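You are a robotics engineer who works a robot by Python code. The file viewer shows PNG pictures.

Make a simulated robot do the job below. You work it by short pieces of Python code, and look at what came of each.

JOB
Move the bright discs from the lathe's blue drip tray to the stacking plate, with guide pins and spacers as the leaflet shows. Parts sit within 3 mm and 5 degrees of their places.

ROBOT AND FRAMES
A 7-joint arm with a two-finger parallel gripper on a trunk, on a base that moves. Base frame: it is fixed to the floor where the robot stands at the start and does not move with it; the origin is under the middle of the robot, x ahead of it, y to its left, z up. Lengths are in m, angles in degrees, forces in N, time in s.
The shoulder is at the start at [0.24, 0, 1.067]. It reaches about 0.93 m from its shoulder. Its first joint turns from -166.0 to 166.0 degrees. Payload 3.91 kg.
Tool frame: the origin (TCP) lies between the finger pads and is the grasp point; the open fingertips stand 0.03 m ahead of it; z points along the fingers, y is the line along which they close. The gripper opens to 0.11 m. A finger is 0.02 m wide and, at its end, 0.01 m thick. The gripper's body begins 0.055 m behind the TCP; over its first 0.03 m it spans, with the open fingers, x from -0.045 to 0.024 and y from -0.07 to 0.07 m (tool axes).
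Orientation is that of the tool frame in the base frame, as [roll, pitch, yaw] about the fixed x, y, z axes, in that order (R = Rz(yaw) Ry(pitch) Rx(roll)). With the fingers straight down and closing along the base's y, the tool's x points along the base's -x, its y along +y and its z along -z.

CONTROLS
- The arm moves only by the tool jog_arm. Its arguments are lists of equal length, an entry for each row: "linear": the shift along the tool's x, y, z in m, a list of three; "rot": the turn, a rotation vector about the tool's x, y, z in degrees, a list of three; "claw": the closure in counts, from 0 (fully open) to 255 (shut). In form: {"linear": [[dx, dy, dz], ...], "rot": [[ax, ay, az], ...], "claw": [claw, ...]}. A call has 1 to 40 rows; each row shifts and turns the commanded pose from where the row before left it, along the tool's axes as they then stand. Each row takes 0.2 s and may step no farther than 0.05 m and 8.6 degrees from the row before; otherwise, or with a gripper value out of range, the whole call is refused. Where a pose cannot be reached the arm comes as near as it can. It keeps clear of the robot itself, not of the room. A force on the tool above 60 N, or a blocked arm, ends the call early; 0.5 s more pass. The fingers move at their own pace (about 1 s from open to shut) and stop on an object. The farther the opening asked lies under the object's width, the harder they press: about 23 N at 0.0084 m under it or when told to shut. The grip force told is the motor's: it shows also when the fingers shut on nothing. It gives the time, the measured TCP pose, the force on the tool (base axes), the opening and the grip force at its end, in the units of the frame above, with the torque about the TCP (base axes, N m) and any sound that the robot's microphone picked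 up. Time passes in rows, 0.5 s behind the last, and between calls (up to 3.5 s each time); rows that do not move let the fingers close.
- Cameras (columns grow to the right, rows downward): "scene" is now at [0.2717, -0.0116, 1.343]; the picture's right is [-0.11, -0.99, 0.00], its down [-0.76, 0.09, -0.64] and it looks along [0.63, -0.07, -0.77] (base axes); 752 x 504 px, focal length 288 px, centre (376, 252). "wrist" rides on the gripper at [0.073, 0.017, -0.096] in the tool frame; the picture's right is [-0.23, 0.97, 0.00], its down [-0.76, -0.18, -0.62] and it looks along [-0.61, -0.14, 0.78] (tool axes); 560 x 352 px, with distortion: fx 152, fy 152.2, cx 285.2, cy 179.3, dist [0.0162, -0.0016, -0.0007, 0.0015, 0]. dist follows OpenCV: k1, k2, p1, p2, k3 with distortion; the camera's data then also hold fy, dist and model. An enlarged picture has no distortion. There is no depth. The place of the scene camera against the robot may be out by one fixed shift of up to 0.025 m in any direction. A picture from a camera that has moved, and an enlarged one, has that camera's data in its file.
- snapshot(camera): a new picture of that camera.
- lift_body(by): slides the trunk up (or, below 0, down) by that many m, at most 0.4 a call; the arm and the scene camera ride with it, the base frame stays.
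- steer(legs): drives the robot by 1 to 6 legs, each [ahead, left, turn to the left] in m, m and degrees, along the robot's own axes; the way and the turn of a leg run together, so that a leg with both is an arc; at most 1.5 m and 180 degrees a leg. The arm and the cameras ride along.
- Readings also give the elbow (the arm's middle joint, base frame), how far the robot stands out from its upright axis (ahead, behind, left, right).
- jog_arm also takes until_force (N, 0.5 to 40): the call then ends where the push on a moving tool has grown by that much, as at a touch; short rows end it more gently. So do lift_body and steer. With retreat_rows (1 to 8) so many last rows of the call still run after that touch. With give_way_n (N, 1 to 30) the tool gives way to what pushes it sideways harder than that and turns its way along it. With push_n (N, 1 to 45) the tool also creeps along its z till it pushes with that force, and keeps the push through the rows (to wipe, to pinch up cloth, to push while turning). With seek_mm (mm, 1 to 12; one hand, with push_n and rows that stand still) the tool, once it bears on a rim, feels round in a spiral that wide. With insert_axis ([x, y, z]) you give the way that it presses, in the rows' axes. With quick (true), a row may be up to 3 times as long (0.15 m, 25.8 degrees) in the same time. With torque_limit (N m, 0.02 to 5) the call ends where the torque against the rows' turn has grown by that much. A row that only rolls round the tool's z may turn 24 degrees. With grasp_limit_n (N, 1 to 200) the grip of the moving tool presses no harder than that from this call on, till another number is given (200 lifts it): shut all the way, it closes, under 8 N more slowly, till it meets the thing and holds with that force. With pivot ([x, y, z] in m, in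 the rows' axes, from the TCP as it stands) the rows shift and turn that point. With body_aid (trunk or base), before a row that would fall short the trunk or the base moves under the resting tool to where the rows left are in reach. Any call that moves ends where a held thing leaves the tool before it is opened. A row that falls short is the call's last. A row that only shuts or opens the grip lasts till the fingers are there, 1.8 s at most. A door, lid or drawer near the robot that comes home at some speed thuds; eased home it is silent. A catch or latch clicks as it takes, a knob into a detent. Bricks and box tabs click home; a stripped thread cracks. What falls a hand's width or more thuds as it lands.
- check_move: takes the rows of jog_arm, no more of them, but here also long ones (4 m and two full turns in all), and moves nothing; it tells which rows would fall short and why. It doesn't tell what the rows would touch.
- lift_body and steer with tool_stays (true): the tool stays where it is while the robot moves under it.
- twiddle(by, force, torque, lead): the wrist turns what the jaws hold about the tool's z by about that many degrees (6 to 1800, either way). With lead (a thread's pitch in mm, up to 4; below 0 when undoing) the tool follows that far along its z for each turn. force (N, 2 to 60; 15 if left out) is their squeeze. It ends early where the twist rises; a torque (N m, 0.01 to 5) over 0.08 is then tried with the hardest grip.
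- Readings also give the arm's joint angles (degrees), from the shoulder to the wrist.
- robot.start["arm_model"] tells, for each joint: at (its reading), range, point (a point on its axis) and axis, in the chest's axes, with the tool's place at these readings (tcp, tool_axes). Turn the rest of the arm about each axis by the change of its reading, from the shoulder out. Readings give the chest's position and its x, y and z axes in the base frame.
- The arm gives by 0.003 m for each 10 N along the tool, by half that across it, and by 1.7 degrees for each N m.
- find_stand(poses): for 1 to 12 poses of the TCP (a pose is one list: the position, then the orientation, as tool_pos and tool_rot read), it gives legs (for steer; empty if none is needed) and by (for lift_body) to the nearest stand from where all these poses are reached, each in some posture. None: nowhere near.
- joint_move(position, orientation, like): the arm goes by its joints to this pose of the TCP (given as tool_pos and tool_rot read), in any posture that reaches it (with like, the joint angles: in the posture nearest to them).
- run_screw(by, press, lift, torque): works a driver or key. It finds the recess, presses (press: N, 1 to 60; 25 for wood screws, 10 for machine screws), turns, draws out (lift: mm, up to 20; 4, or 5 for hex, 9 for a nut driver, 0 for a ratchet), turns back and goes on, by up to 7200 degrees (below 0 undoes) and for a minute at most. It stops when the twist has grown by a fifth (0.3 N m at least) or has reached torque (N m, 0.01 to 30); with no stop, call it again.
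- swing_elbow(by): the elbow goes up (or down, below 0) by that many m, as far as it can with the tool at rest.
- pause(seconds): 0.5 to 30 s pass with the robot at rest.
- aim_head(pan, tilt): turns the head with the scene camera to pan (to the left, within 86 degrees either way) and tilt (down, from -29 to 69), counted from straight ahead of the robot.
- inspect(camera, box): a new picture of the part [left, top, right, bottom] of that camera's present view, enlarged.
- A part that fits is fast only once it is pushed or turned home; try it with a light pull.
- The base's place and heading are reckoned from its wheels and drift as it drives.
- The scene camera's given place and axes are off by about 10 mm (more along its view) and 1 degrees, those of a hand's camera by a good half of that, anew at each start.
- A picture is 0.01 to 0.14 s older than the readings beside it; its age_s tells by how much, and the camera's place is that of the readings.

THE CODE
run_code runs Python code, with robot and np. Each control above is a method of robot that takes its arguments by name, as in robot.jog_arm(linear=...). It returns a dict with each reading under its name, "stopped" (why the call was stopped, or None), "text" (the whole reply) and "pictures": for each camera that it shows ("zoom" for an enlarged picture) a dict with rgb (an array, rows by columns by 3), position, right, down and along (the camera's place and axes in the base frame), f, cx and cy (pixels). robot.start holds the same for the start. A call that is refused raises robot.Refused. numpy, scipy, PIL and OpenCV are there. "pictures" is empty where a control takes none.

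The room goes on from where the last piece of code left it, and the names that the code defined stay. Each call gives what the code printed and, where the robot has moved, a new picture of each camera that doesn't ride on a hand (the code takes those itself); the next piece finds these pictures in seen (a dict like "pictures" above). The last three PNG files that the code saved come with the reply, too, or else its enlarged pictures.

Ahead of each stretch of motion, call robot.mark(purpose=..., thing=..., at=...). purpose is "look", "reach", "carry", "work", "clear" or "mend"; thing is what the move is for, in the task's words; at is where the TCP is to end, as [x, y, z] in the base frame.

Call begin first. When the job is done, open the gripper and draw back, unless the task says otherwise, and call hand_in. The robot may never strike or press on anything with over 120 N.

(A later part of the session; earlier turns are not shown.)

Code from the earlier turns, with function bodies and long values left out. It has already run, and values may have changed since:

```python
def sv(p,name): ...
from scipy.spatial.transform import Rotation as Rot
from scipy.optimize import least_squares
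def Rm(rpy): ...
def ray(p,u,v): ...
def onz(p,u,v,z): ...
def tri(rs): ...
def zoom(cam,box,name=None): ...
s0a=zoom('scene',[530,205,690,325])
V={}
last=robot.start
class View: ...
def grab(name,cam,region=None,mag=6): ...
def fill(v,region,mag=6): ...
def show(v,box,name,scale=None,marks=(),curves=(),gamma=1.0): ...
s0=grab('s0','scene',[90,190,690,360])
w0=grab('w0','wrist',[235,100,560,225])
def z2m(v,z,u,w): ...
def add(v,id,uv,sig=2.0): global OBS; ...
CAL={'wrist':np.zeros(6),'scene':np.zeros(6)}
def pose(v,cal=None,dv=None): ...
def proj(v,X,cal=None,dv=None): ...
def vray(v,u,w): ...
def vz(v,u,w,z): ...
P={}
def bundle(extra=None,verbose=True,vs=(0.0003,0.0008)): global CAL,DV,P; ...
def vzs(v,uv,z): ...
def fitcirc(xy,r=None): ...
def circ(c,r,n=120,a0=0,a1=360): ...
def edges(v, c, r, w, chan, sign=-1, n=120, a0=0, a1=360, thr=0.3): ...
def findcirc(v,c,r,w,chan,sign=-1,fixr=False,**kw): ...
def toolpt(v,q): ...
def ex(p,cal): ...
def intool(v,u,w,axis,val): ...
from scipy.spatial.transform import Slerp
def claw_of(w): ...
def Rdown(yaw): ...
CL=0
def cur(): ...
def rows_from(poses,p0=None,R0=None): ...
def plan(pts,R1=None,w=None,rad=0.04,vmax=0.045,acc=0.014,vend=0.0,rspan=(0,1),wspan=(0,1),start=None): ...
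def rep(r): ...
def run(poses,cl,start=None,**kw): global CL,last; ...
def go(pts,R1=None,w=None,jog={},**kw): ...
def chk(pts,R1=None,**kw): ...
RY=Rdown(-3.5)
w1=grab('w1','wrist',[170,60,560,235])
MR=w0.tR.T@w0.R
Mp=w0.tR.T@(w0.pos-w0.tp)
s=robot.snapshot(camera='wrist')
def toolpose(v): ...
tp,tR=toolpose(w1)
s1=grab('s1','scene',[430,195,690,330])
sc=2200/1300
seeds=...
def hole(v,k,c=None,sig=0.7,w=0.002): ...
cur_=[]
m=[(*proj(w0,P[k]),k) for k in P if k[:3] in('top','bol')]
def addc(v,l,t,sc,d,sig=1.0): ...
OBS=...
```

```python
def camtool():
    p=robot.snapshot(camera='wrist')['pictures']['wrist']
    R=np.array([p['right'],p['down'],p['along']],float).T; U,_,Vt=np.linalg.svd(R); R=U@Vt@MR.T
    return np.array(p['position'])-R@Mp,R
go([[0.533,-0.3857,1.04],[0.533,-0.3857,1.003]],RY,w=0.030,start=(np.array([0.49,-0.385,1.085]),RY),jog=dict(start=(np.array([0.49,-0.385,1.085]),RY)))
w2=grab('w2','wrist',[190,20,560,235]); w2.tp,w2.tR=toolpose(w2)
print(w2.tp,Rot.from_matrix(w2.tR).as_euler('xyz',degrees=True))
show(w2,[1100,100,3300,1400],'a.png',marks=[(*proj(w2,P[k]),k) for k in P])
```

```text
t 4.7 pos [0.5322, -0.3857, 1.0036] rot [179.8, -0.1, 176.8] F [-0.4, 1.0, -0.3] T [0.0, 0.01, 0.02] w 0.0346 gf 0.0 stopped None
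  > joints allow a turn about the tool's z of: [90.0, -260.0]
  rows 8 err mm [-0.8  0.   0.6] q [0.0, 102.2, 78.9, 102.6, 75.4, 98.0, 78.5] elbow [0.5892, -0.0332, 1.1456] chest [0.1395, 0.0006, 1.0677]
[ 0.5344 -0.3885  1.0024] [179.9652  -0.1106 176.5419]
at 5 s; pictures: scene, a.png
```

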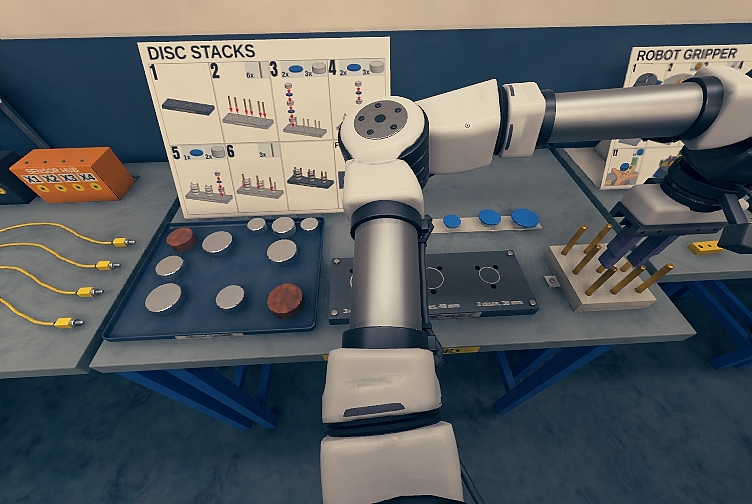

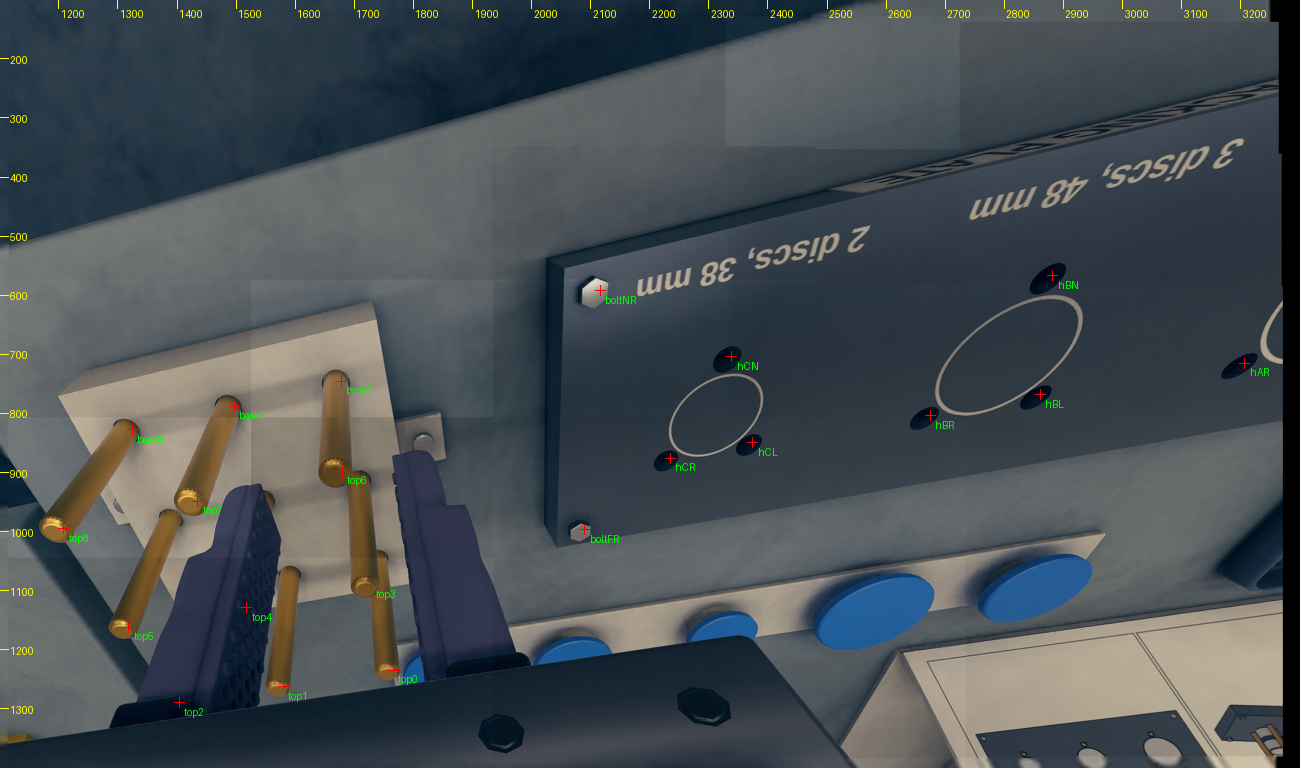

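```python
Mp0=np.array([0.073,0.017,-0.096])
def settool(v,cmd=None):
    rp=np.array(v.read['tool_pos']); rR=Rm(v.read['tool_rot'])
    R=np.array([v.p['right'],v.p['down'],v.p['along']],float).T; U,_,Vt=np.linalg.svd(R); cR=U@Vt@MR.T
    cp=np.array(v.p['position'])-cR@Mp0
    v.cp=cp; v.cR=cR
    if cmd is None: tp=0.8*rp+0.2*cp; tR=Rot.from_matrix([rR,cR]).mean().as_matrix()
    else: tp=0.45*rp+0.1*cp+0.45*np.array(cmd[0]); tR=Rot.from_matrix([rR,cR,cmd[1]]).mean().as_matrix()
    v.tp,v.tR=tp,tR; v.pos=tp+tR@Mp0; v.R=tR@MR
    print(v.name,'read',rp,'cam',cp,'rot',Rot.from_matrix(cR).as_euler('xyz',degrees=True),v.read['tool_rot'])
settool(w0); settool(w1,([0.49,-0.385,1.085],RY)); settool(w2,([0.533,-0.3857,1.003],RY))
for k in ['hAR','hBN','hBL','hBR','hCN','hCL','hCR']: hole(w2,k,w=0.004)
show(w2,[1150,820,1900,1320],'a.png',marks=[(*proj(w2,P[k]),k) for k in P],gamma=0.8)
show(w2,[1450,820,1900,1100],'b.png',gamma=0.7)
show(w1,[1380,800,1980,1100],'c.png',gamma=0.7)
```

```text
w0 read [ 0.3976 -0.3849  1.1355] cam [ 0.397  -0.3843  1.1374] rot [-179.9    0.1  179.9] [-179.9, 0.1, 179.9]
w1 read [ 0.4891 -0.3847  1.0852] cam [ 0.4902 -0.3845  1.0867] rot [-179.9299   -0.2874  176.5183] [179.9, -0.2, 176.7]
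w2 read [ 0.5322 -0.3857  1.0036] cam [ 0.5339 -0.3879  1.0042] rot [179.9652  -0.1106 176.5419] [179.8, -0.1, 176.8]
w2 hAR [ 0.6333 -0.0275  0.8763] 10.59 0.014 120 OK
w2 hBN [ 0.5724 -0.1202  0.8763] 10.61 0.015 120 OK
w2 hBL [ 0.6251 -0.1021  0.8763] 10.61 0.02 120 OK
w2 hBR [ 0.6195 -0.1485  0.8803] 10.42 0.021 120 OK
w2 hCN [ 0.5707 -0.2314  0.8763] 10.61 0.024 120 OK
w2 hCL [ 0.6145 -0.2163  0.8763] 10.62 0.019 120 OK
w2 hCR [ 0.6123 -0.2517  0.8763] 10.61 0.019 120 OK
at 5 s; pictures: a.png, b.png, c.png
```

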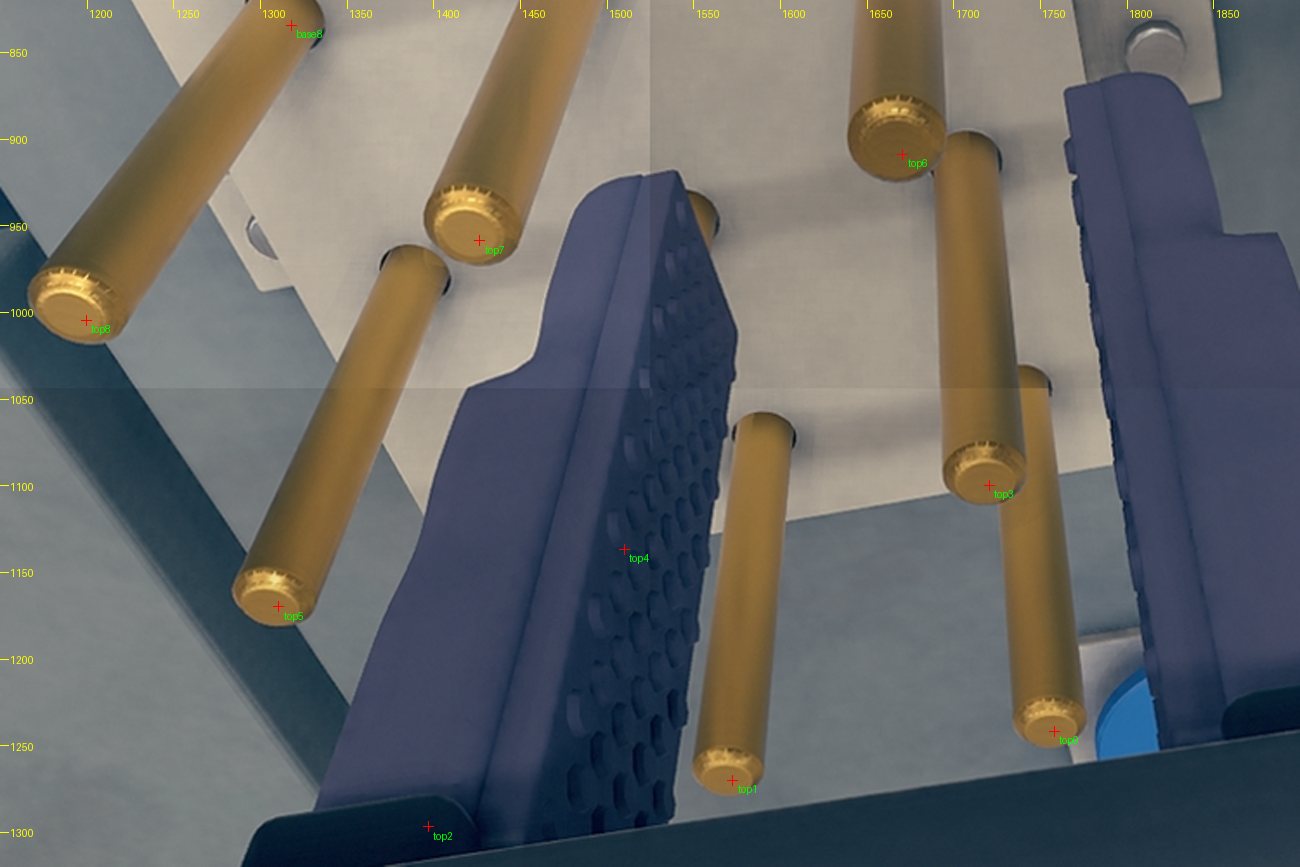

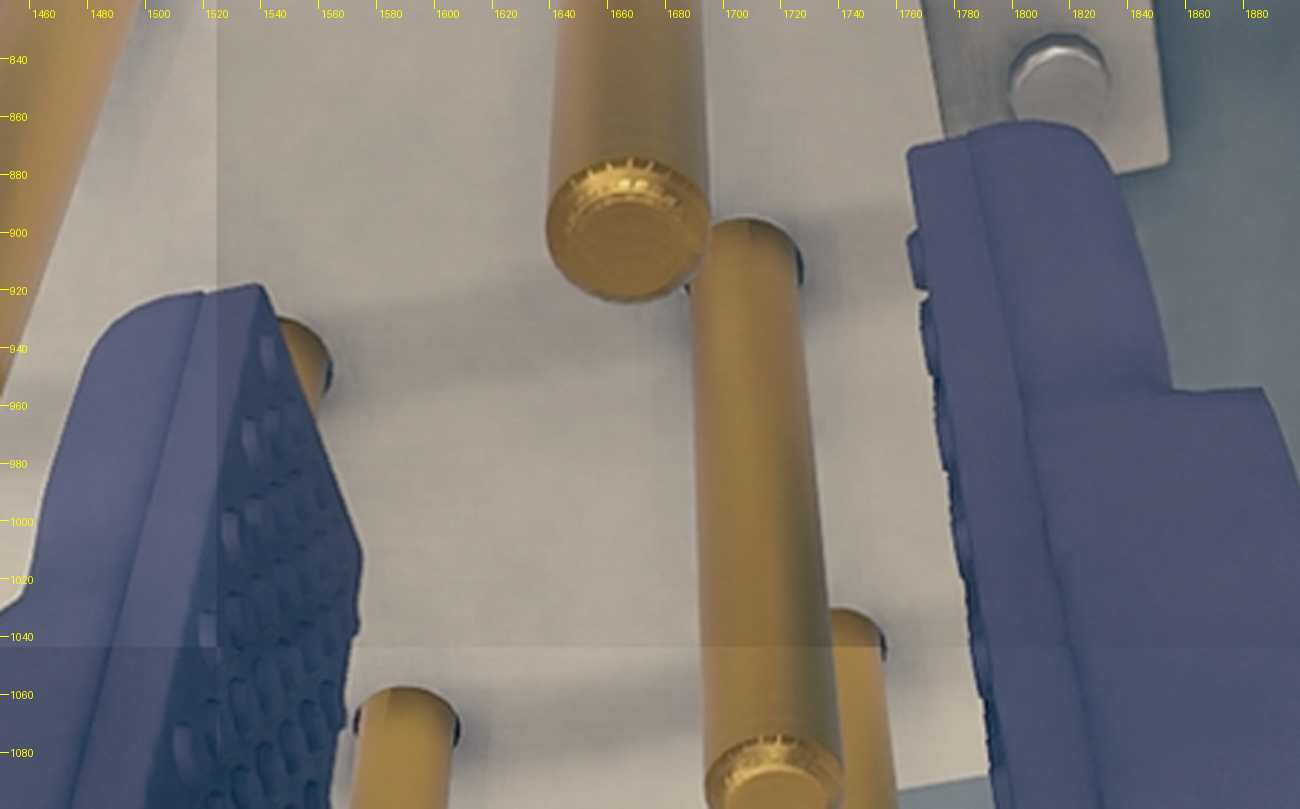

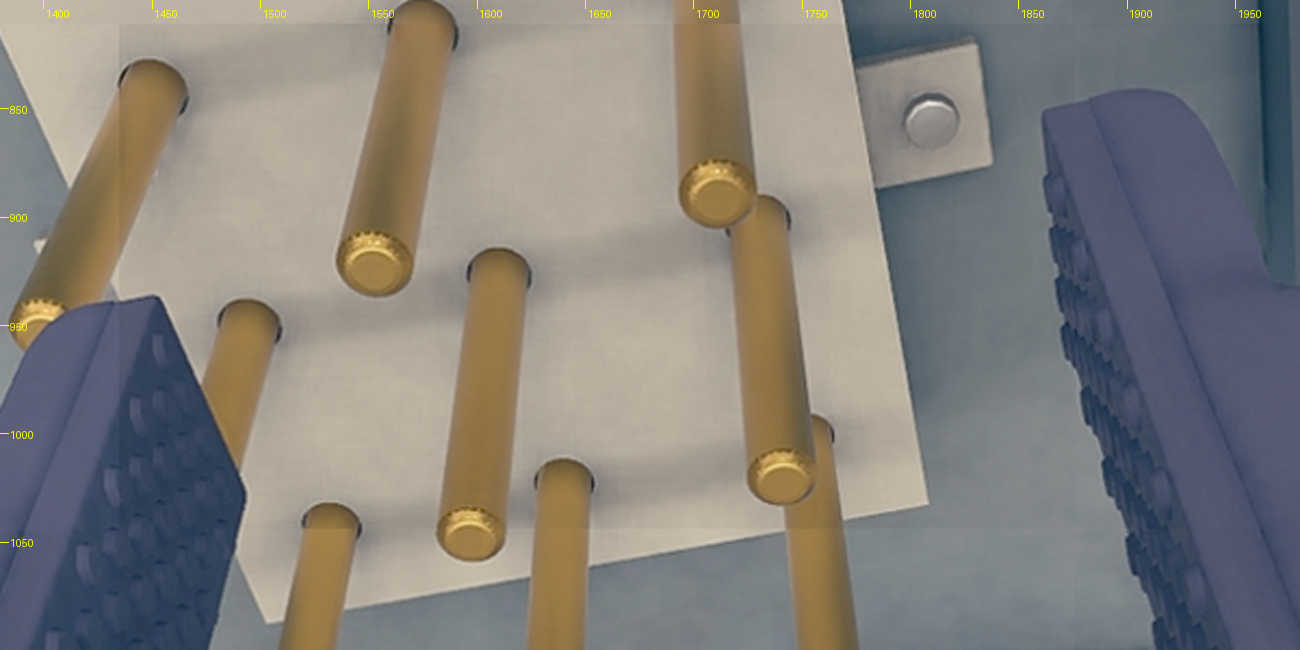

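```python
addc(w2,1150,820,1300/750,{'top8':(77,314),'top7':(473,233),'top6':(896,149),'top3':(985,481),'top5':(274,605),'top1':(728,777),'top0':(1049,728)})
add(s0,'top5',z2m(s0,s0a,549,160),1.5)
addc(w2,1450,820,1300/450,{'top6':(629,243)})
FING=[('w0',(0.01,-0.0553,0.03),(1324,961)),('w0',(-0.01,-0.0553,0.03),(1374.5,1051)),('w0',(0.01,0.0553,0.03),(2012,819)),('w0',(-0.01,0.0553,0.03),(2012,930))]
def ex(p,cal):
    r=[(np.linalg.norm(p['disc3']-p['disc1'])-0.1110/0.960)/0.0007]
    for n,q,uv in FING: r+=list((proj(V[n],toolpt(V[n],q),cal,{})-np.array(uv))/3.0)
    return r
DV={}
bundle(ex,vs=(0.0006,0.0015))
def vtool(v):
    # true tool pose by the fit
    d=DV.get(v.name,np.zeros(6)); Rd=Rot.from_rotvec(d[3:]).as_matrix()
    o=v.pos+v.R@CAL['wrist'][:3]
    return o+d[:3]+Rd@(v.tp-o),Rd@v.tR
def intool(v,u,w,axis,val):
    o,d=vray(v,u,w); tp,tR=vtool(v); o=(o-tp)@tR; d=d@tR; return o+d*(val-o[axis])/d[axis]
sc=1300/450
for a,b in [(262,282),(364,553),(905,146)]: print(intool(w2,1450+a/sc,820+b/sc,2,0.03)*1000)
sc=1300/600
for a,b in [(159,294),(247,493),(1041,109)]: print(intool(w1,1380+a/sc,800+b/sc,2,0.03)*1000)
tp,tR=vtool(w2); print(tp,(P['top6']-tp)@tR)
```

```text
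cost 9.347123120612906 n 244
wrist [ 1.4964 -1.9702 -3.516 ] [-0.0282  0.2606  0.0045] sd [0.4774 0.4798 0.652 ] [0.1534 0.1522 0.1763]
scene [-23.8381 -12.167   38.549 ] [ 0.1604 -0.2526  0.2163] sd [2.6586 2.0184 2.1653] [0.196  0.2346 0.1993]
s0 rms px 0.5 worst disc0 [-0.9  1.9] dv [ 0.03  0.02 -0.01] [ 0.003 -0.002 -0.   ]
w0 rms px 0.52 worst disc0 [-1.1  1.9] dv [-0.02 -0.08 -0.2 ] [-0.009  0.001 -0.023]
w1 rms px 0.25 worst top3 [0.6 0.9] dv [-0.06  0.1   0.41] [-0.014  0.02   0.026]
w2 rms px 0.19 worst top0 [ 0.6 -0.1] dv [ 0.05 -0.04 -0.17] [ 0.028 -0.022 -0.   ]
base6 [ 0.5313 -0.385   0.8886] [1.1 0.9 1.7]
base7 [ 0.5287 -0.43    0.8886] [1.1 0.9 1.7]
base8 [ 0.5261 -0.4752  0.8886] [1.1 1.1 1.7]
boltFL [0.6574 0.0472 0.8844] [2.5 2.3 1.7]
boltFR [ 0.6368 -0.2914  0.8844] [1.6 1.  1.7]
boltNL [0.5481 0.0544 0.8844] [2.1 2.2 1.7]
boltNR [ 0.5274 -0.2846  0.8844] [1.1 0.8 1.7]
disc0 [0.6999 0.1565 0.8818] [3.1 3.  2. ]
disc1 [0.7696 0.1035 0.8813] [3.5 3.  2.1]
disc2 [0.7733 0.1603 0.8815] [3.5 3.2 2.1]
disc3 [0.7828 0.2182 0.8812] [3.4 3.1 2. ]
hAL [0.6336 0.0185 0.8808] [2.1 2.  1.6]
hAN [ 0.5728 -0.0025  0.8808] [1.9 1.9 1.6]
hAR [ 0.6306 -0.0305  0.8808] [2.  1.8 1.6]
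hBL [ 0.6226 -0.1044  0.8808] [1.8 1.5 1.6]
hBN [ 0.5705 -0.1223  0.8808] [1.5 1.3 1.6]
hBR [ 0.62   -0.1464  0.8808] [1.6 1.3 1.6]
hCL [ 0.6121 -0.2174  0.8808] [1.4 1.  1.6]
hCN [ 0.5688 -0.2323  0.8808] [1.2 0.9 1.6]
hCR [ 0.61   -0.2523  0.8808] [1.4 0.8 1.6]
top0 [ 0.6215 -0.3907  0.9619] [1.2 0.7 1.3]
top1 [ 0.6187 -0.4355  0.962 ] [1.2 0.8 1.3]
top2 [ 0.616  -0.4804  0.962 ] [1.3 1.  1.3]
top3 [ 0.5765 -0.3879  0.962 ] [1.  0.6 1.3]
top4 [ 0.5738 -0.4328  0.9619] [1.  0.7 1.3]
top5 [ 0.5714 -0.4777  0.9619] [1.1 0.9 1.3]
top6 [ 0.5315 -0.3851  0.962 ] [0.9 0.5 1.3]
top7 [ 0.5288 -0.4299  0.962 ] [0.9 0.6 1.3]
top8 [ 0.5262 -0.4748  0.962 ] [0.9 0.8 1.3]
[  9.5215 -18.0408  30.    ]
[ -9.4012 -17.9184  30.    ]
[ 9.7212 17.9277 30.    ]
[  9.5078 -32.8268  30.    ]
[ -9.5011 -32.8406  30.    ]
[ 9.7504 32.8695 30.    ]
[ 0.5328 -0.3859  1.0032] [0.0014 0.0007 0.0412]
at 5 s; pictures: none, as the robot has not moved
```

```python
CMD=(np.array([0.533,-0.3857,1.003]),RY)
def cur(): return CMD
def claw_of(w): return 255 if w<=0 else int(np.clip(round((0.1153-w)/0.000436),0,255))
def run(poses,cl,**kw):
    global last,CL,CMD
    L,Rr=rows_from(poses,*CMD)
    r=robot.jog_arm(linear=L,rot=Rr,claw=cl,**kw); last=r; CL=cl[-1]; rep(r)
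    CMD=(np.array(poses[-1][0]),poses[-1][1]) if r['stopped'] is None else (np.array(r['tool_pos']),Rm(r['tool_rot']))
    return r
def grip(w,**kw):
    return run([CMD],[claw_of(w)],**kw)
def wgrab(name,region=None,mag=6):
    v=grab(name,'wrist',region,mag); settool(v,CMD); return v
go([[0.5317,-0.3850,0.985],[0.5317,-0.3850,0.968]],RY,acc=0.008)
grip(0)
```

```text
t 6.0 pos [0.5297, -0.3856, 0.9668] rot [179.8, -0.1, 176.8] F [1.0, 0.1, 0.7] T [-0.01, -0.02, 0.01] w 0.0304 gf 0.2 stopped None
  > joints allow a turn about the tool's z of: [90.0, -250.0]
  rows 5 err mm [-2.  -0.6 -1.2] q [-0.5, 99.8, 81.9, 104.9, 78.3, 95.3, 77.6] elbow [0.5927, -0.0329, 1.1342] chest [0.1395, 0.0006, 1.0677]
t 7.0 pos [0.5296, -0.3856, 0.9669] rot [179.9, -0.1, 176.8] F [0.2, 0.1, -0.1] T [0.02, 0.0, 0.01] w 0.0087 gf 23.0 stopped None
  > mean force: [-0.02, -0.04, -0.18]
  > joints allow a turn about the tool's z of: [90.0, -250.0]
at 7 s; pictures: scene
```

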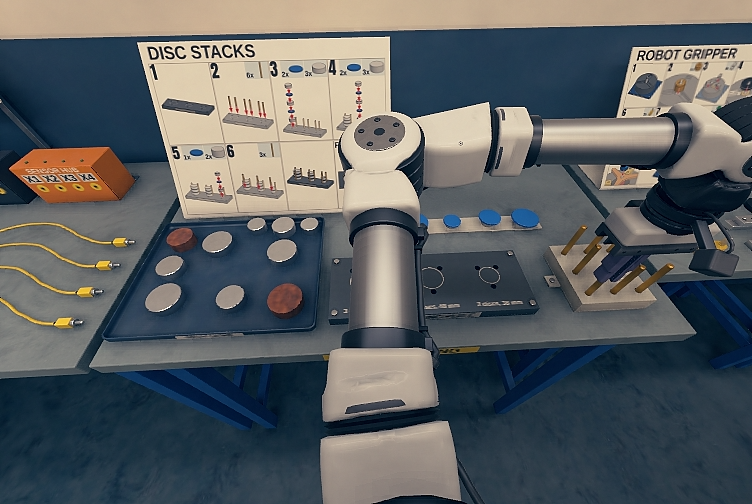

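```python
w3=wgrab('w3',[200,60,500,200])
def locate(v,ids,w=0.004,quiet=True,rs=0.0015):
    DV.pop(v.name,None); uvs={}
    for k in ids:
        try:
            c,r,e,uv=findcirc(v,P[k],0.00522,w,[1,1,1],1)
        except Exception as E: continue
        if e<0.0001 and abs(r-0.00522)<0.0004 and len(uv)>90: uvs[k]=proj(v,c); add(v,k,uvs[k],0.7)
    ks=list(uvs)
    if not ks: print('no holes'); return vtool(v)
    X=np.array([P[k] for k in ks]); U=np.array([uvs[k] for k in ks])
    f=lambda x:np.r_[((proj(v,X,None,{v.name:x})-U)/0.5).ravel(),x[:3]/0.0012,x[3:]/rs]
    s=least_squares(f,np.zeros(6),x_scale=0.001,loss='soft_l1',f_scale=2); DV[v.name]=s.x
    tp,tR=vtool(v)
    print(v.name,ks,'rms',(np.sqrt(np.mean(s.fun[:-6]**2))*.5).round(2),'true tool',tp,Rot.from_matrix(tR).as_euler('xyz',degrees=True).round(2),'cmd',CMD[0],'true-cmd',((tp-CMD[0])*1000).round(1),'true-read',((tp-v.read['tool_pos'])*1000).round(1))
    return tp,tR
HS=['hAL','hAR','hAN','hBL','hBR','hBN','hCL','hCR','hCN']
locate(w3,HS[3:])
show(w3,[1100,500,2700,1350],'a.png',marks=[(*proj(w3,P[k]),k) for k in P])
```

```text
w3 read [ 0.5296 -0.3856  0.9669] cam [ 0.5304 -0.3851  0.969 ] rot [179.8883  -0.1273 176.5338] [179.9, -0.1, 176.8]
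w3 ['hBR', 'hCL', 'hCR', 'hCN'] rms 0.05 true tool [ 0.5309 -0.3852  0.9679] [179.92  -0.07 176.62] cmd [ 0.5317 -0.385   0.968 ] true-cmd [-0.8 -0.2 -0.1] true-read [1.3 0.4 1. ]
at 7 s; pictures: a.png
```

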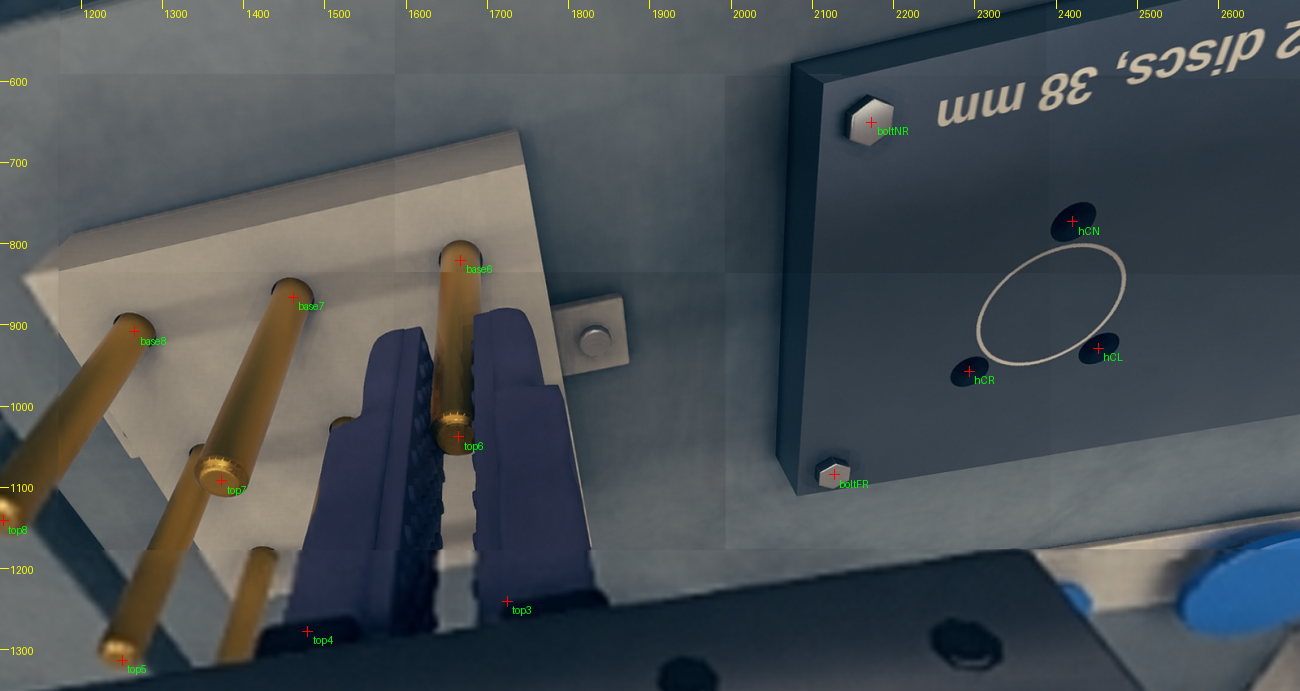

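```python
h=P['hAL']
path=[[0.5317,-0.385,1.04],[h[0],h[1],1.04],[h[0],h[1],1.003]]
chk(path,RY,rad=0.03)
robot.mark(purpose='carry',thing='guide pin',at=[h[0],h[1],0.968])
go(path,RY,rad=[0.032,0.035])
w4=wgrab('w4',[130,60,480,215])
locate(w4,HS)
show(w4,[700,300,2900,1350],'a.png',marks=[(*proj(w4,P[k]),k) for k in P])
show(w4,[1480,650,1880,1100],'b.png',marks=[(*proj(w4,P[k]),k) for k in P],gamma=0.8)
```

```text
17 every row is in reach
t 10.8 pos [0.6328, 0.018, 1.0034] rot [179.8, -0.1, 176.8] F [-0.1, -0.3, 0.1] T [-0.02, 0.02, 0.02] w 0.0087 gf 22.9 stopped None
  > joints allow a turn about the tool's z of: [50.0, -140.0]
  rows 17 err mm [-0.8 -0.5  0.4] q [-64.5, 100.4, 73.0, 120.5, 72.2, 99.2, 124.2] elbow [0.4202, 0.3018, 1.1398] chest [0.1397, 0.0001, 1.0668]
w4 read [0.6328 0.018  1.0034] cam [0.6333 0.0186 1.0044] rot [-179.9822   -0.1241  176.5107] [179.8, -0.1, 176.8]
w4 ['hAR', 'hAN', 'hBL', 'hBR', 'hBN', 'hCL'] rms 0.19 true tool [0.6326 0.0176 1.0032] [179.91  -0.09 176.67] cmd [0.6336 0.0185 1.003 ] true-cmd [-1.  -0.9  0.2] true-read [-0.2 -0.4 -0.2]
at 11 s; pictures: scene, a.png, b.png
```

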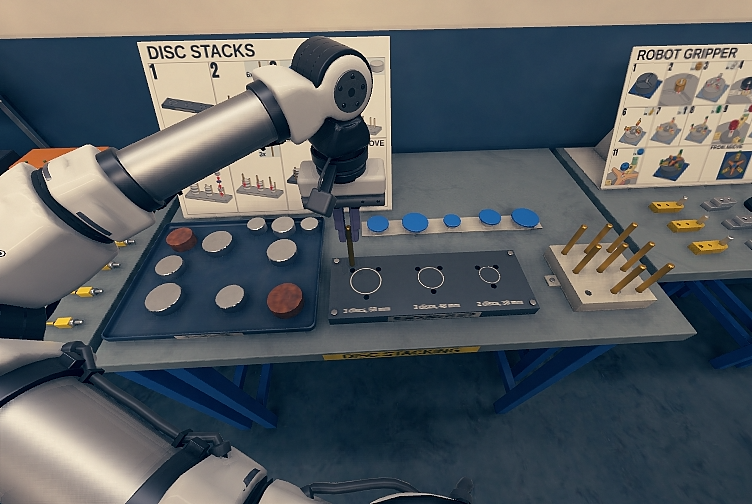

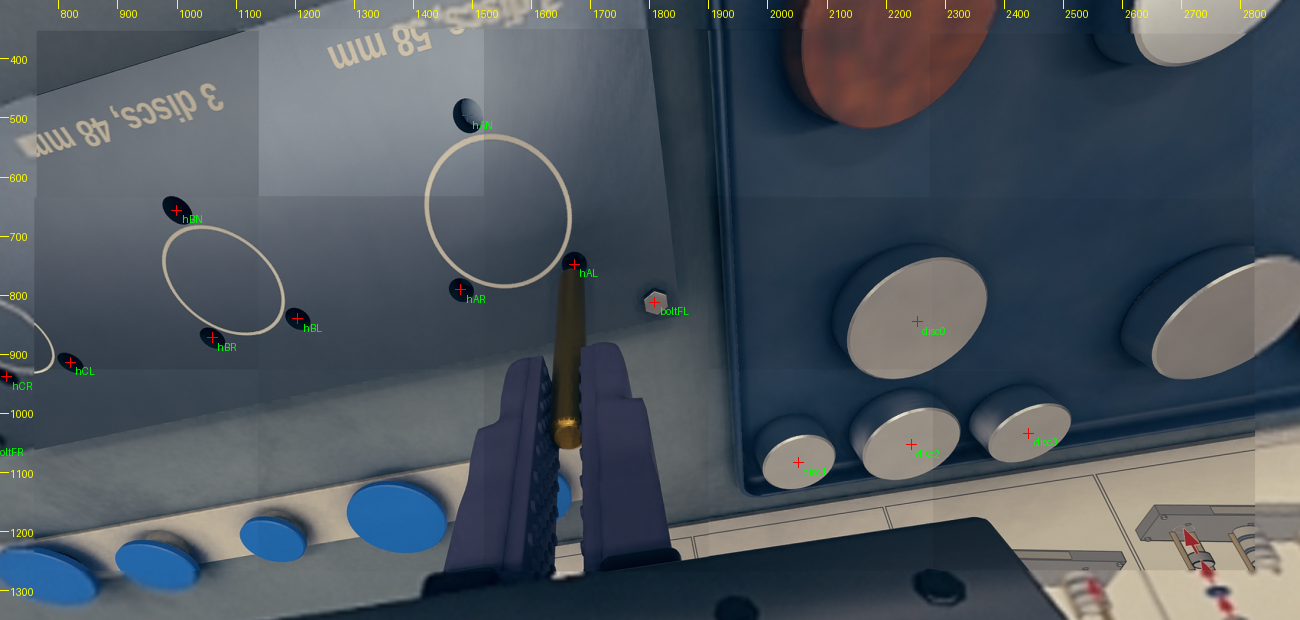

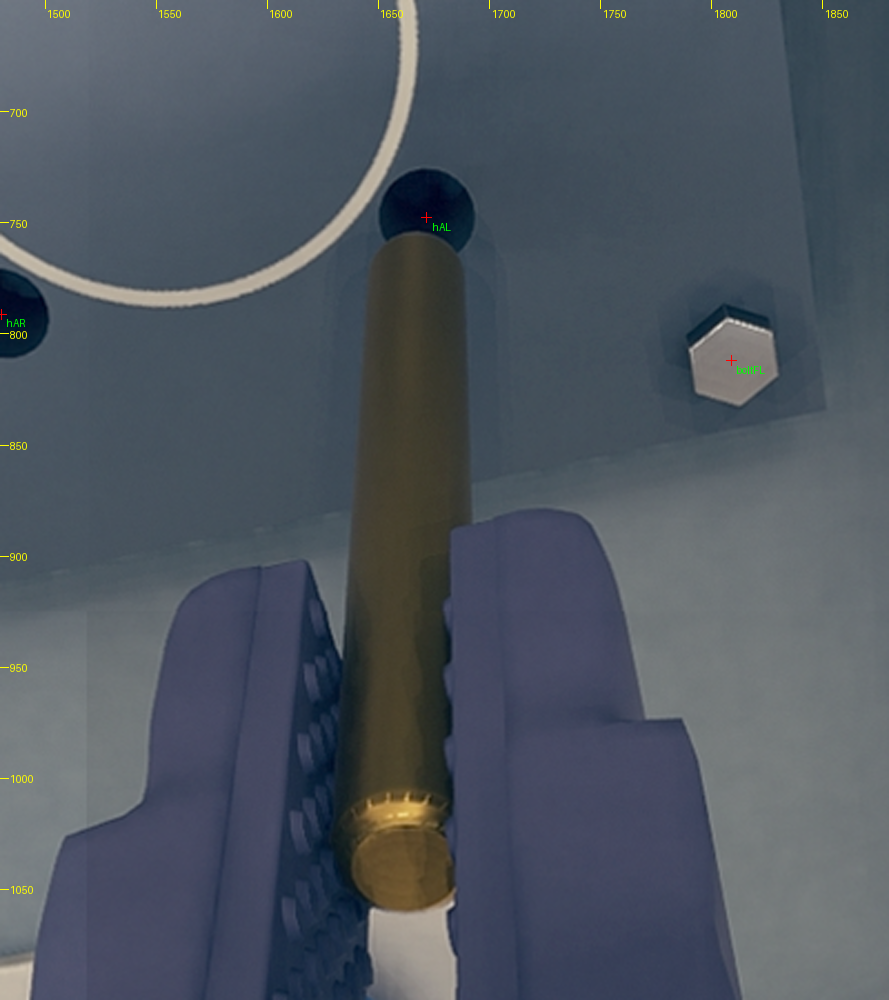

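```python
s4=grab('s4','scene',[240,190,690,330]); print(s4.pos,s4.R-s0.R)
fill(s4,[290,50,400,200])
for k in HS[1:]: hole(s4,k)
hole(w4,'hCR')
show(s4,[1950,1150,3350,1950],'a.png',marks=[(*proj(s4,P[k]),k) for k in P])
show(s4,[2000,1380,2300,1700],'b.png',marks=[(*proj(s4,P[k]),k) for k in P],gamma=0.7)
show(s4,[1900,300,2400,900],'c.png')
```

```text
[ 0.2718 -0.0116  1.3419] [[ 0. -0. -0.]
 [-0. -0.  0.]
 [ 0.  0. -0.]]
s4 hAR [ 0.6305 -0.0306  0.8808] 10.44 0.026 120 OK
s4 hAN [ 0.5727 -0.0025  0.8808] 10.46 0.026 120 OK
s4 hBL [ 0.6225 -0.1044  0.8808] 10.43 0.025 120 OK
s4 hBR [ 0.62   -0.1464  0.8808] 10.47 0.026 120 OK
s4 hBN [ 0.5705 -0.1223  0.8808] 10.44 0.025 120 OK
s4 hCL [ 0.6122 -0.2173  0.8808] 10.44 0.026 120 OK
s4 hCR [ 0.61   -0.2523  0.8808] 10.45 0.027 120 OK
s4 hCN [ 0.5689 -0.2322  0.8808] 10.44 0.025 120 OK
w4 hCR [ 0.6094 -0.2524  0.8808] 9.9 0.159 120 BAD
at 11 s; pictures: a.png, b.png, c.png
```

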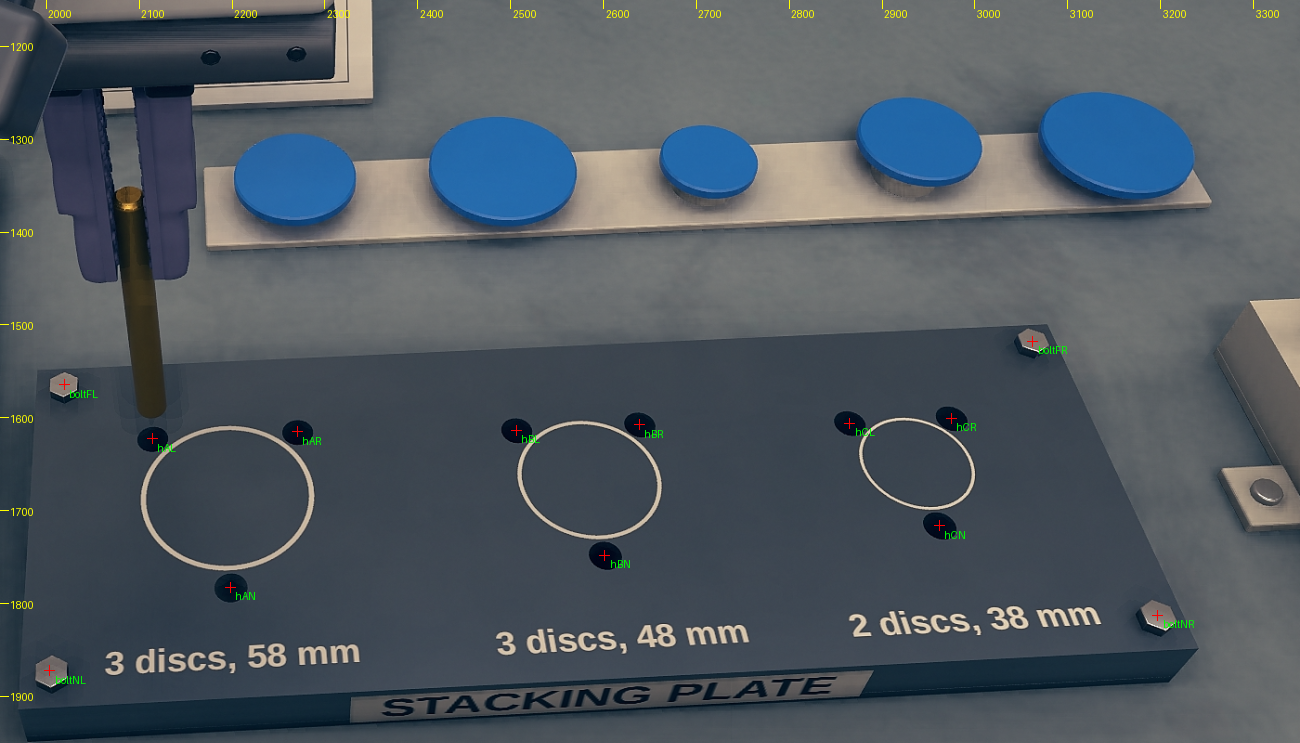

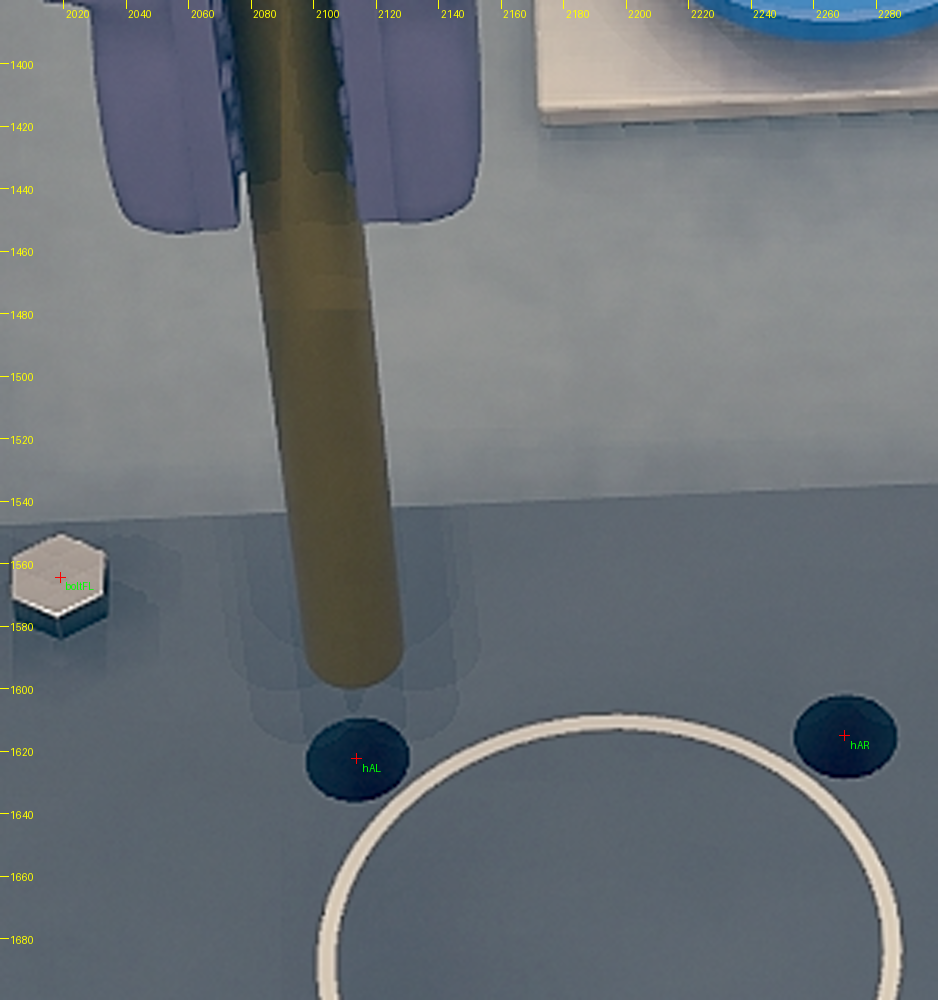

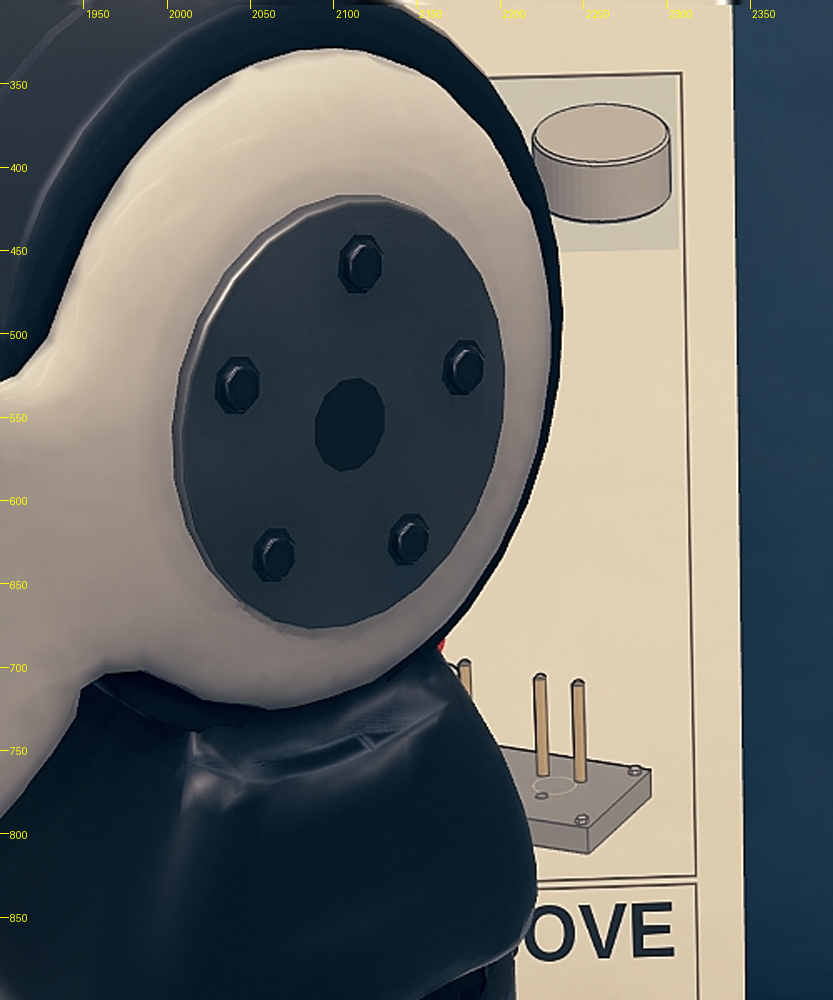

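```python
hole(s4,'hAL')
addc(w4,1480,650,1000/450,{'boltFL':(733,362)}); addc(s4,2000,1380,1000/320,{'boltFL':(59,574)})
# disc tops by outline fits
dmap={'disc0':('A3',.029),'disc1':('C2',.019),'disc2':('B3',.024),'disc3':('C1',.019)}
for k,(n,r) in dmap.items():
    for v in (s0,w4):
        c,rr,e,uv=findcirc(v,P[k],r,0.004,[1,0,0]); print(k,v.name,c,round(rr*2000,2),round(e*1000,2)); add(v,k,proj(v,c),1.0)
OBS=[o for o in OBS if not(o[0]=='w0' and o[1].startswith('disc'))]
def ex(p,cal):
    r=[]
    for n,q,uv in FING: r+=list((proj(V[n],toolpt(V[n],q),cal,{})-np.array(uv))/3.0)
    return r
bundle(ex,vs=(0.0006,0.0015))
print('bottom',tri([vray(s4,2112.5,1587.5),vray(w4,1667.3,774)]))
print('top',tri([vray(s4,2089,1358),vray(w4,1661,1040)]))
print(vtool(w4)[0])
for z in (0.895,0.897,0.899,0.901): print(z,vz(s4,2112.5,1587.5,z),vz(w4,1667.3,774,z))
```

```text
s4 hAL [0.6335 0.0185 0.8808] 10.45 0.026 120 OK
disc0 s0 [0.7003 0.1557 0.8818] 57.93 0.05
disc0 w4 [0.7    0.1555 0.8818] 57.67 0.05
disc1 s0 [0.77   0.1035 0.8813] 38.09 0.05
disc1 w4 [0.7693 0.1034 0.8813] 37.96 0.03
disc2 s0 [0.7743 0.1601 0.8815] 48.09 0.07
disc2 w4 [0.7736 0.16   0.8815] 47.96 0.05
disc3 s0 [0.7838 0.2183 0.8812] 38.16 0.07
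disc3 w4 [0.783  0.2181 0.8812] 38.1 0.07
cost 9.45090031383792 n 303
wrist [ 1.5058 -1.8916 -3.506 ] [0.0035 0.2505 0.0584] sd [0.3285 0.4278 0.6513] [0.1283 0.0783 0.0891]
scene [-24.9743 -13.1036  38.2136] [ 0.0805 -0.1965  0.2858] sd [1.2437 1.5306 1.1487] [0.1644 0.1316 0.1055]
s0 rms px 0.39 worst boltFL [-0.6 -1.3] dv [ 0.06 -0.   -0.08] [ 0.001 -0.002  0.004]
s4 rms px 0.09 worst boltFL [-0.   0.3] dv [-0.03  0.02  0.06] [ 0.002  0.001 -0.005]
w0 rms px 0.32 worst boltNL [0.  1.3] dv [-0.09 -0.1  -0.13] [-0.012  0.012 -0.02 ]
w1 rms px 0.26 worst top3 [0.6 0.9] dv [-0.08  0.1   0.37] [-0.023  0.028  0.015]
w2 rms px 0.2 worst top0 [ 0.7 -0.1] dv [ 0.02 -0.02 -0.32] [ 0.007 -0.013 -0.015]
w3 rms px 0.05 worst hCN [-0.   0.1] dv [0.18 0.05 0.07] [ 0.001 -0.014 -0.001]
w4 rms px 0.09 worst hBR [0.1 0.2] dv [-0.06 -0.05  0.02] [ 0.035 -0.014  0.017]
base6 [ 0.5313 -0.3851  0.8881] [0.9 0.8 1.2]
base7 [ 0.5287 -0.4301  0.8882] [0.9 0.9 1.2]
base8 [ 0.5259 -0.4754  0.8882] [0.9 0.9 1.2]
boltFL [0.6586 0.048  0.8838] [1.  0.7 1. ]
boltFR [ 0.6371 -0.2913  0.8838] [1.  0.8 1. ]
boltNL [0.5487 0.0552 0.8838] [1.  0.9 1. ]
boltNR [ 0.5275 -0.2845  0.8838] [0.8 0.7 1. ]
disc0 [0.7012 0.1564 0.8814] [1.6 1.2 1.8]
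disc1 [0.7701 0.1039 0.8815] [2.3 1.  2.1]
disc2 [0.7747 0.1606 0.8815] [2.3 1.3 2. ]
disc3 [0.784  0.2187 0.8815] [2.2 1.6 1.8]
hAL [0.6343 0.0192 0.8802] [0.9 0.7 0.8]
hAN [ 0.5734 -0.0017  0.8802] [0.8 0.6 0.8]
hAR [ 0.6313 -0.03    0.8802] [0.8 0.6 0.8]
hBL [ 0.6231 -0.104   0.8802] [0.7 0.5 0.8]
hBN [ 0.5709 -0.1219  0.8802] [0.7 0.5 0.8]
hBR [ 0.6204 -0.1461  0.8802] [0.7 0.5 0.8]
hCL [ 0.6124 -0.2172  0.8802] [0.7 0.4 0.8]
hCN [ 0.5691 -0.2321  0.8802] [0.6 0.4 0.8]
hCR [ 0.6103 -0.2522  0.8802] [0.7 0.4 0.8]
top0 [ 0.6217 -0.3908  0.9615] [0.8 0.5 0.8]
top1 [ 0.6188 -0.4357  0.9616] [0.8 0.6 0.9]
top2 [ 0.616  -0.4806  0.9617] [0.9 0.7 0.9]
top3 [ 0.5766 -0.388   0.9616] [0.7 0.5 0.8]
top4 [ 0.5739 -0.4329  0.9616] [0.7 0.6 0.9]
top5 [ 0.5714 -0.4779  0.9615] [0.8 0.6 0.9]
top6 [ 0.5315 -0.3851  0.9617] [0.6 0.4 0.8]
top7 [ 0.5288 -0.43    0.9617] [0.6 0.5 0.9]
top8 [ 0.5261 -0.475   0.9616] [0.7 0.6 0.9]
bottom (array([0.6332, 0.0184, 0.8997]), [np.float64(8.952945513527732e-05), np.float64(8.952945513530204e-05)])
top (array([0.6337, 0.0177, 0.998 ]), [np.float64(0.00019385744467143964), np.float64(0.00019385744467158284)])
[0.6332 0.0183 1.0033]
0.895 [0.6368 0.0184 0.895 ] [0.6349 0.018  0.895 ]
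0.897 [0.6353 0.0184 0.897 ] [0.6341 0.0182 0.897 ]
0.899 [0.6337 0.0183 0.899 ] [0.6334 0.0184 0.899 ]
0.901 [0.6322 0.0183 0.901 ] [0.6326 0.0186 0.901 ]
at 11 s; pictures: none, as the robot has not moved
```

```python
def descend(xy,z,zc=None,force=8,step=0.005,w=None,**kw):
    p0,R=CMD; n=max(2,int(np.ceil((p0[2]-z)/step))); poses=[]
    zc=p0[2]-0.008 if zc is None else zc
    for i in range(1,n+1):
        zz=p0[2]+(z-p0[2])*i/n; u=np.clip((p0[2]-zz)/max(p0[2]-zc,1e-4),0,1)
        poses.append((np.r_[p0[:2]+(np.array(xy[:2])-p0[:2])*u,zz],R))
    return run(poses,[CL if w is None else claw_of(w)]*n,until_force=force,**kw)
descend(CMD[0][:2]+[0.0008,0.0008],0.964,force=8)
```

```text
t 13.2 pos [0.6341, 0.0193, 0.9676] rot [180.0, -0.1, 176.7] F [0.1, -0.7, 0.8] T [-0.04, -0.03, 0.0] w 0.0087 gf 22.9 stopped stopped in row 8: the force on the tool changed by as much as was asked; the commanded pose now lies on the row's line, as far along as the tool got
  > joints allow a turn about the tool's z of: [50.0, -190.0]
  > stopped in row 8: the force on the tool changed by as much as was asked; the commanded pose now lies on the row's line, as far along as the tool got
at 13 s; pictures: scene
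```

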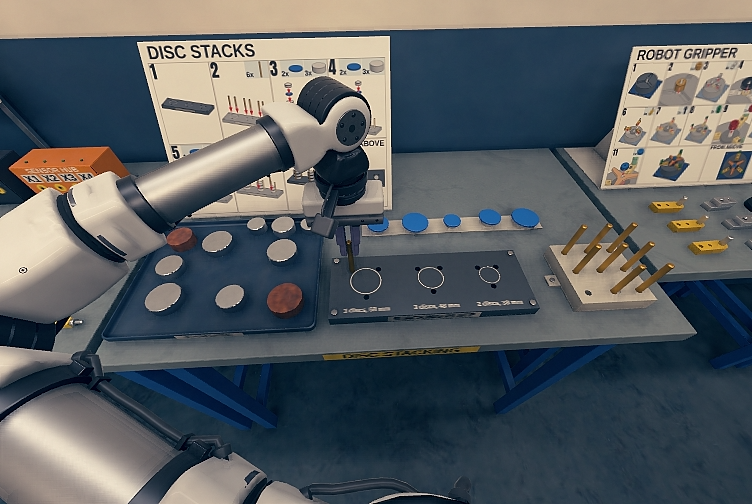

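```python
def run(poses,cl,**kw):
    global last,CL,CMD
    L,Rr=rows_from(poses,*CMD)
    r=robot.jog_arm(linear=L,rot=Rr,claw=cl,**kw); last=r; CL=cl[-1]; rep(r)
    if r['stopped'] is None: CMD=(np.array(poses[-1][0]),poses[-1][1])
    else:
        m=np.array(r['tool_pos']); best=None; a=CMD[0]
        for b,R in poses:
            d=b-a; u=np.clip((m-a)@d/max(d@d,1e-12),0,1); q=a+u*d; e=np.linalg.norm(m-q)
            if best is None or e<best[0]: best=(e,q,R)
            a=b
        CMD=(best[1],best[2])
    return r
def rep(r):
    print('t',r.get('t'),'pos',r['tool_pos'],'rot',r['tool_rot'],'F',r['wrist_force'],'T',r['wrist_torque'],'w',r['grip_width'],'gf',r['gripper_force'],'stopped',(r['stopped'] or '')[:70])
    known=('t:','tool_pos','tool_rot','wrist_force','wrist_torque','grip_width','gripper_force','joint angles','elbow','trunk','robot x','stands out','chest','head pan','joints allow','stopped in row')
    for l in r['text'].split('\n'):
        if not l.startswith(known): print('  >',l)
CMD=(np.array([0.6344,0.0193,0.9676]),RY)
w5=wgrab('w5',[255,120,300,185]); show(w5,[1480,650,1880,1100],'a.png',gamma=0.8,scale=1.5)
p=P['top3']
robot.mark(purpose='clear',thing='guide pin',at=[0.6344,0.0193,1.02])
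grip(0.028)
robot.mark(purpose='reach',thing='guide pin',at=[p[0],p[1],0.968])
go([[CMD[0][0],CMD[0][1],1.035],[p[0],p[1],1.035],[p[0],p[1],0.968]],RY,rad=0.035)
w6=wgrab('w6',[240,110,440,200]); locate(w6,['hCL','hCR','hCN'])
show(w6,[1200,500,2700,1350],'b.png',marks=[(*proj(w6,P[k]),k) for k in P])
```

```text
w5 read [0.6341 0.0193 0.9676] cam [0.633  0.0187 0.9681] rot [-179.9489   -0.0732  176.5902] [180.0, -0.1, 176.7]
t 13.9 pos [0.634, 0.0194, 0.9676] rot [180.0, -0.1, 176.7] F [-0.1, 0.8, 0.8] T [0.01, 0.02, -0.01] w 0.0238 gf 0.1 stopped 
  > mean force: [-0.06, -0.45, 0.09]
t 17.9 pos [0.5754, -0.388, 0.967] rot [179.9, -0.1, 176.7] F [-0.6, -0.3, 0.2] T [0.0, -0.02, 0.04] w 0.0238 gf 0.1 stopped 
  rows 18 err mm [-1.2  0.  -1. ] q [-1.5, 106.3, 88.8, 98.4, 73.6, 88.8, 86.3] elbow [0.5871, -0.0246, 1.168] chest [0.1407, -0.0001, 1.0678]
w6 read [ 0.5754 -0.388   0.967 ] cam [ 0.5765 -0.3873  0.9683] rot [179.9339  -0.1272 176.5414] [179.9, -0.1, 176.7]
w6 ['hCL', 'hCR'] rms 0.05 true tool [ 0.5757 -0.3878  0.9674] [179.95  -0.08 176.59] cmd [ 0.5766 -0.388   0.968 ] true-cmd [-0.9  0.2 -0.6] true-read [0.3 0.2 0.4]
at 18 s; pictures: scene, a.png, b.png
```

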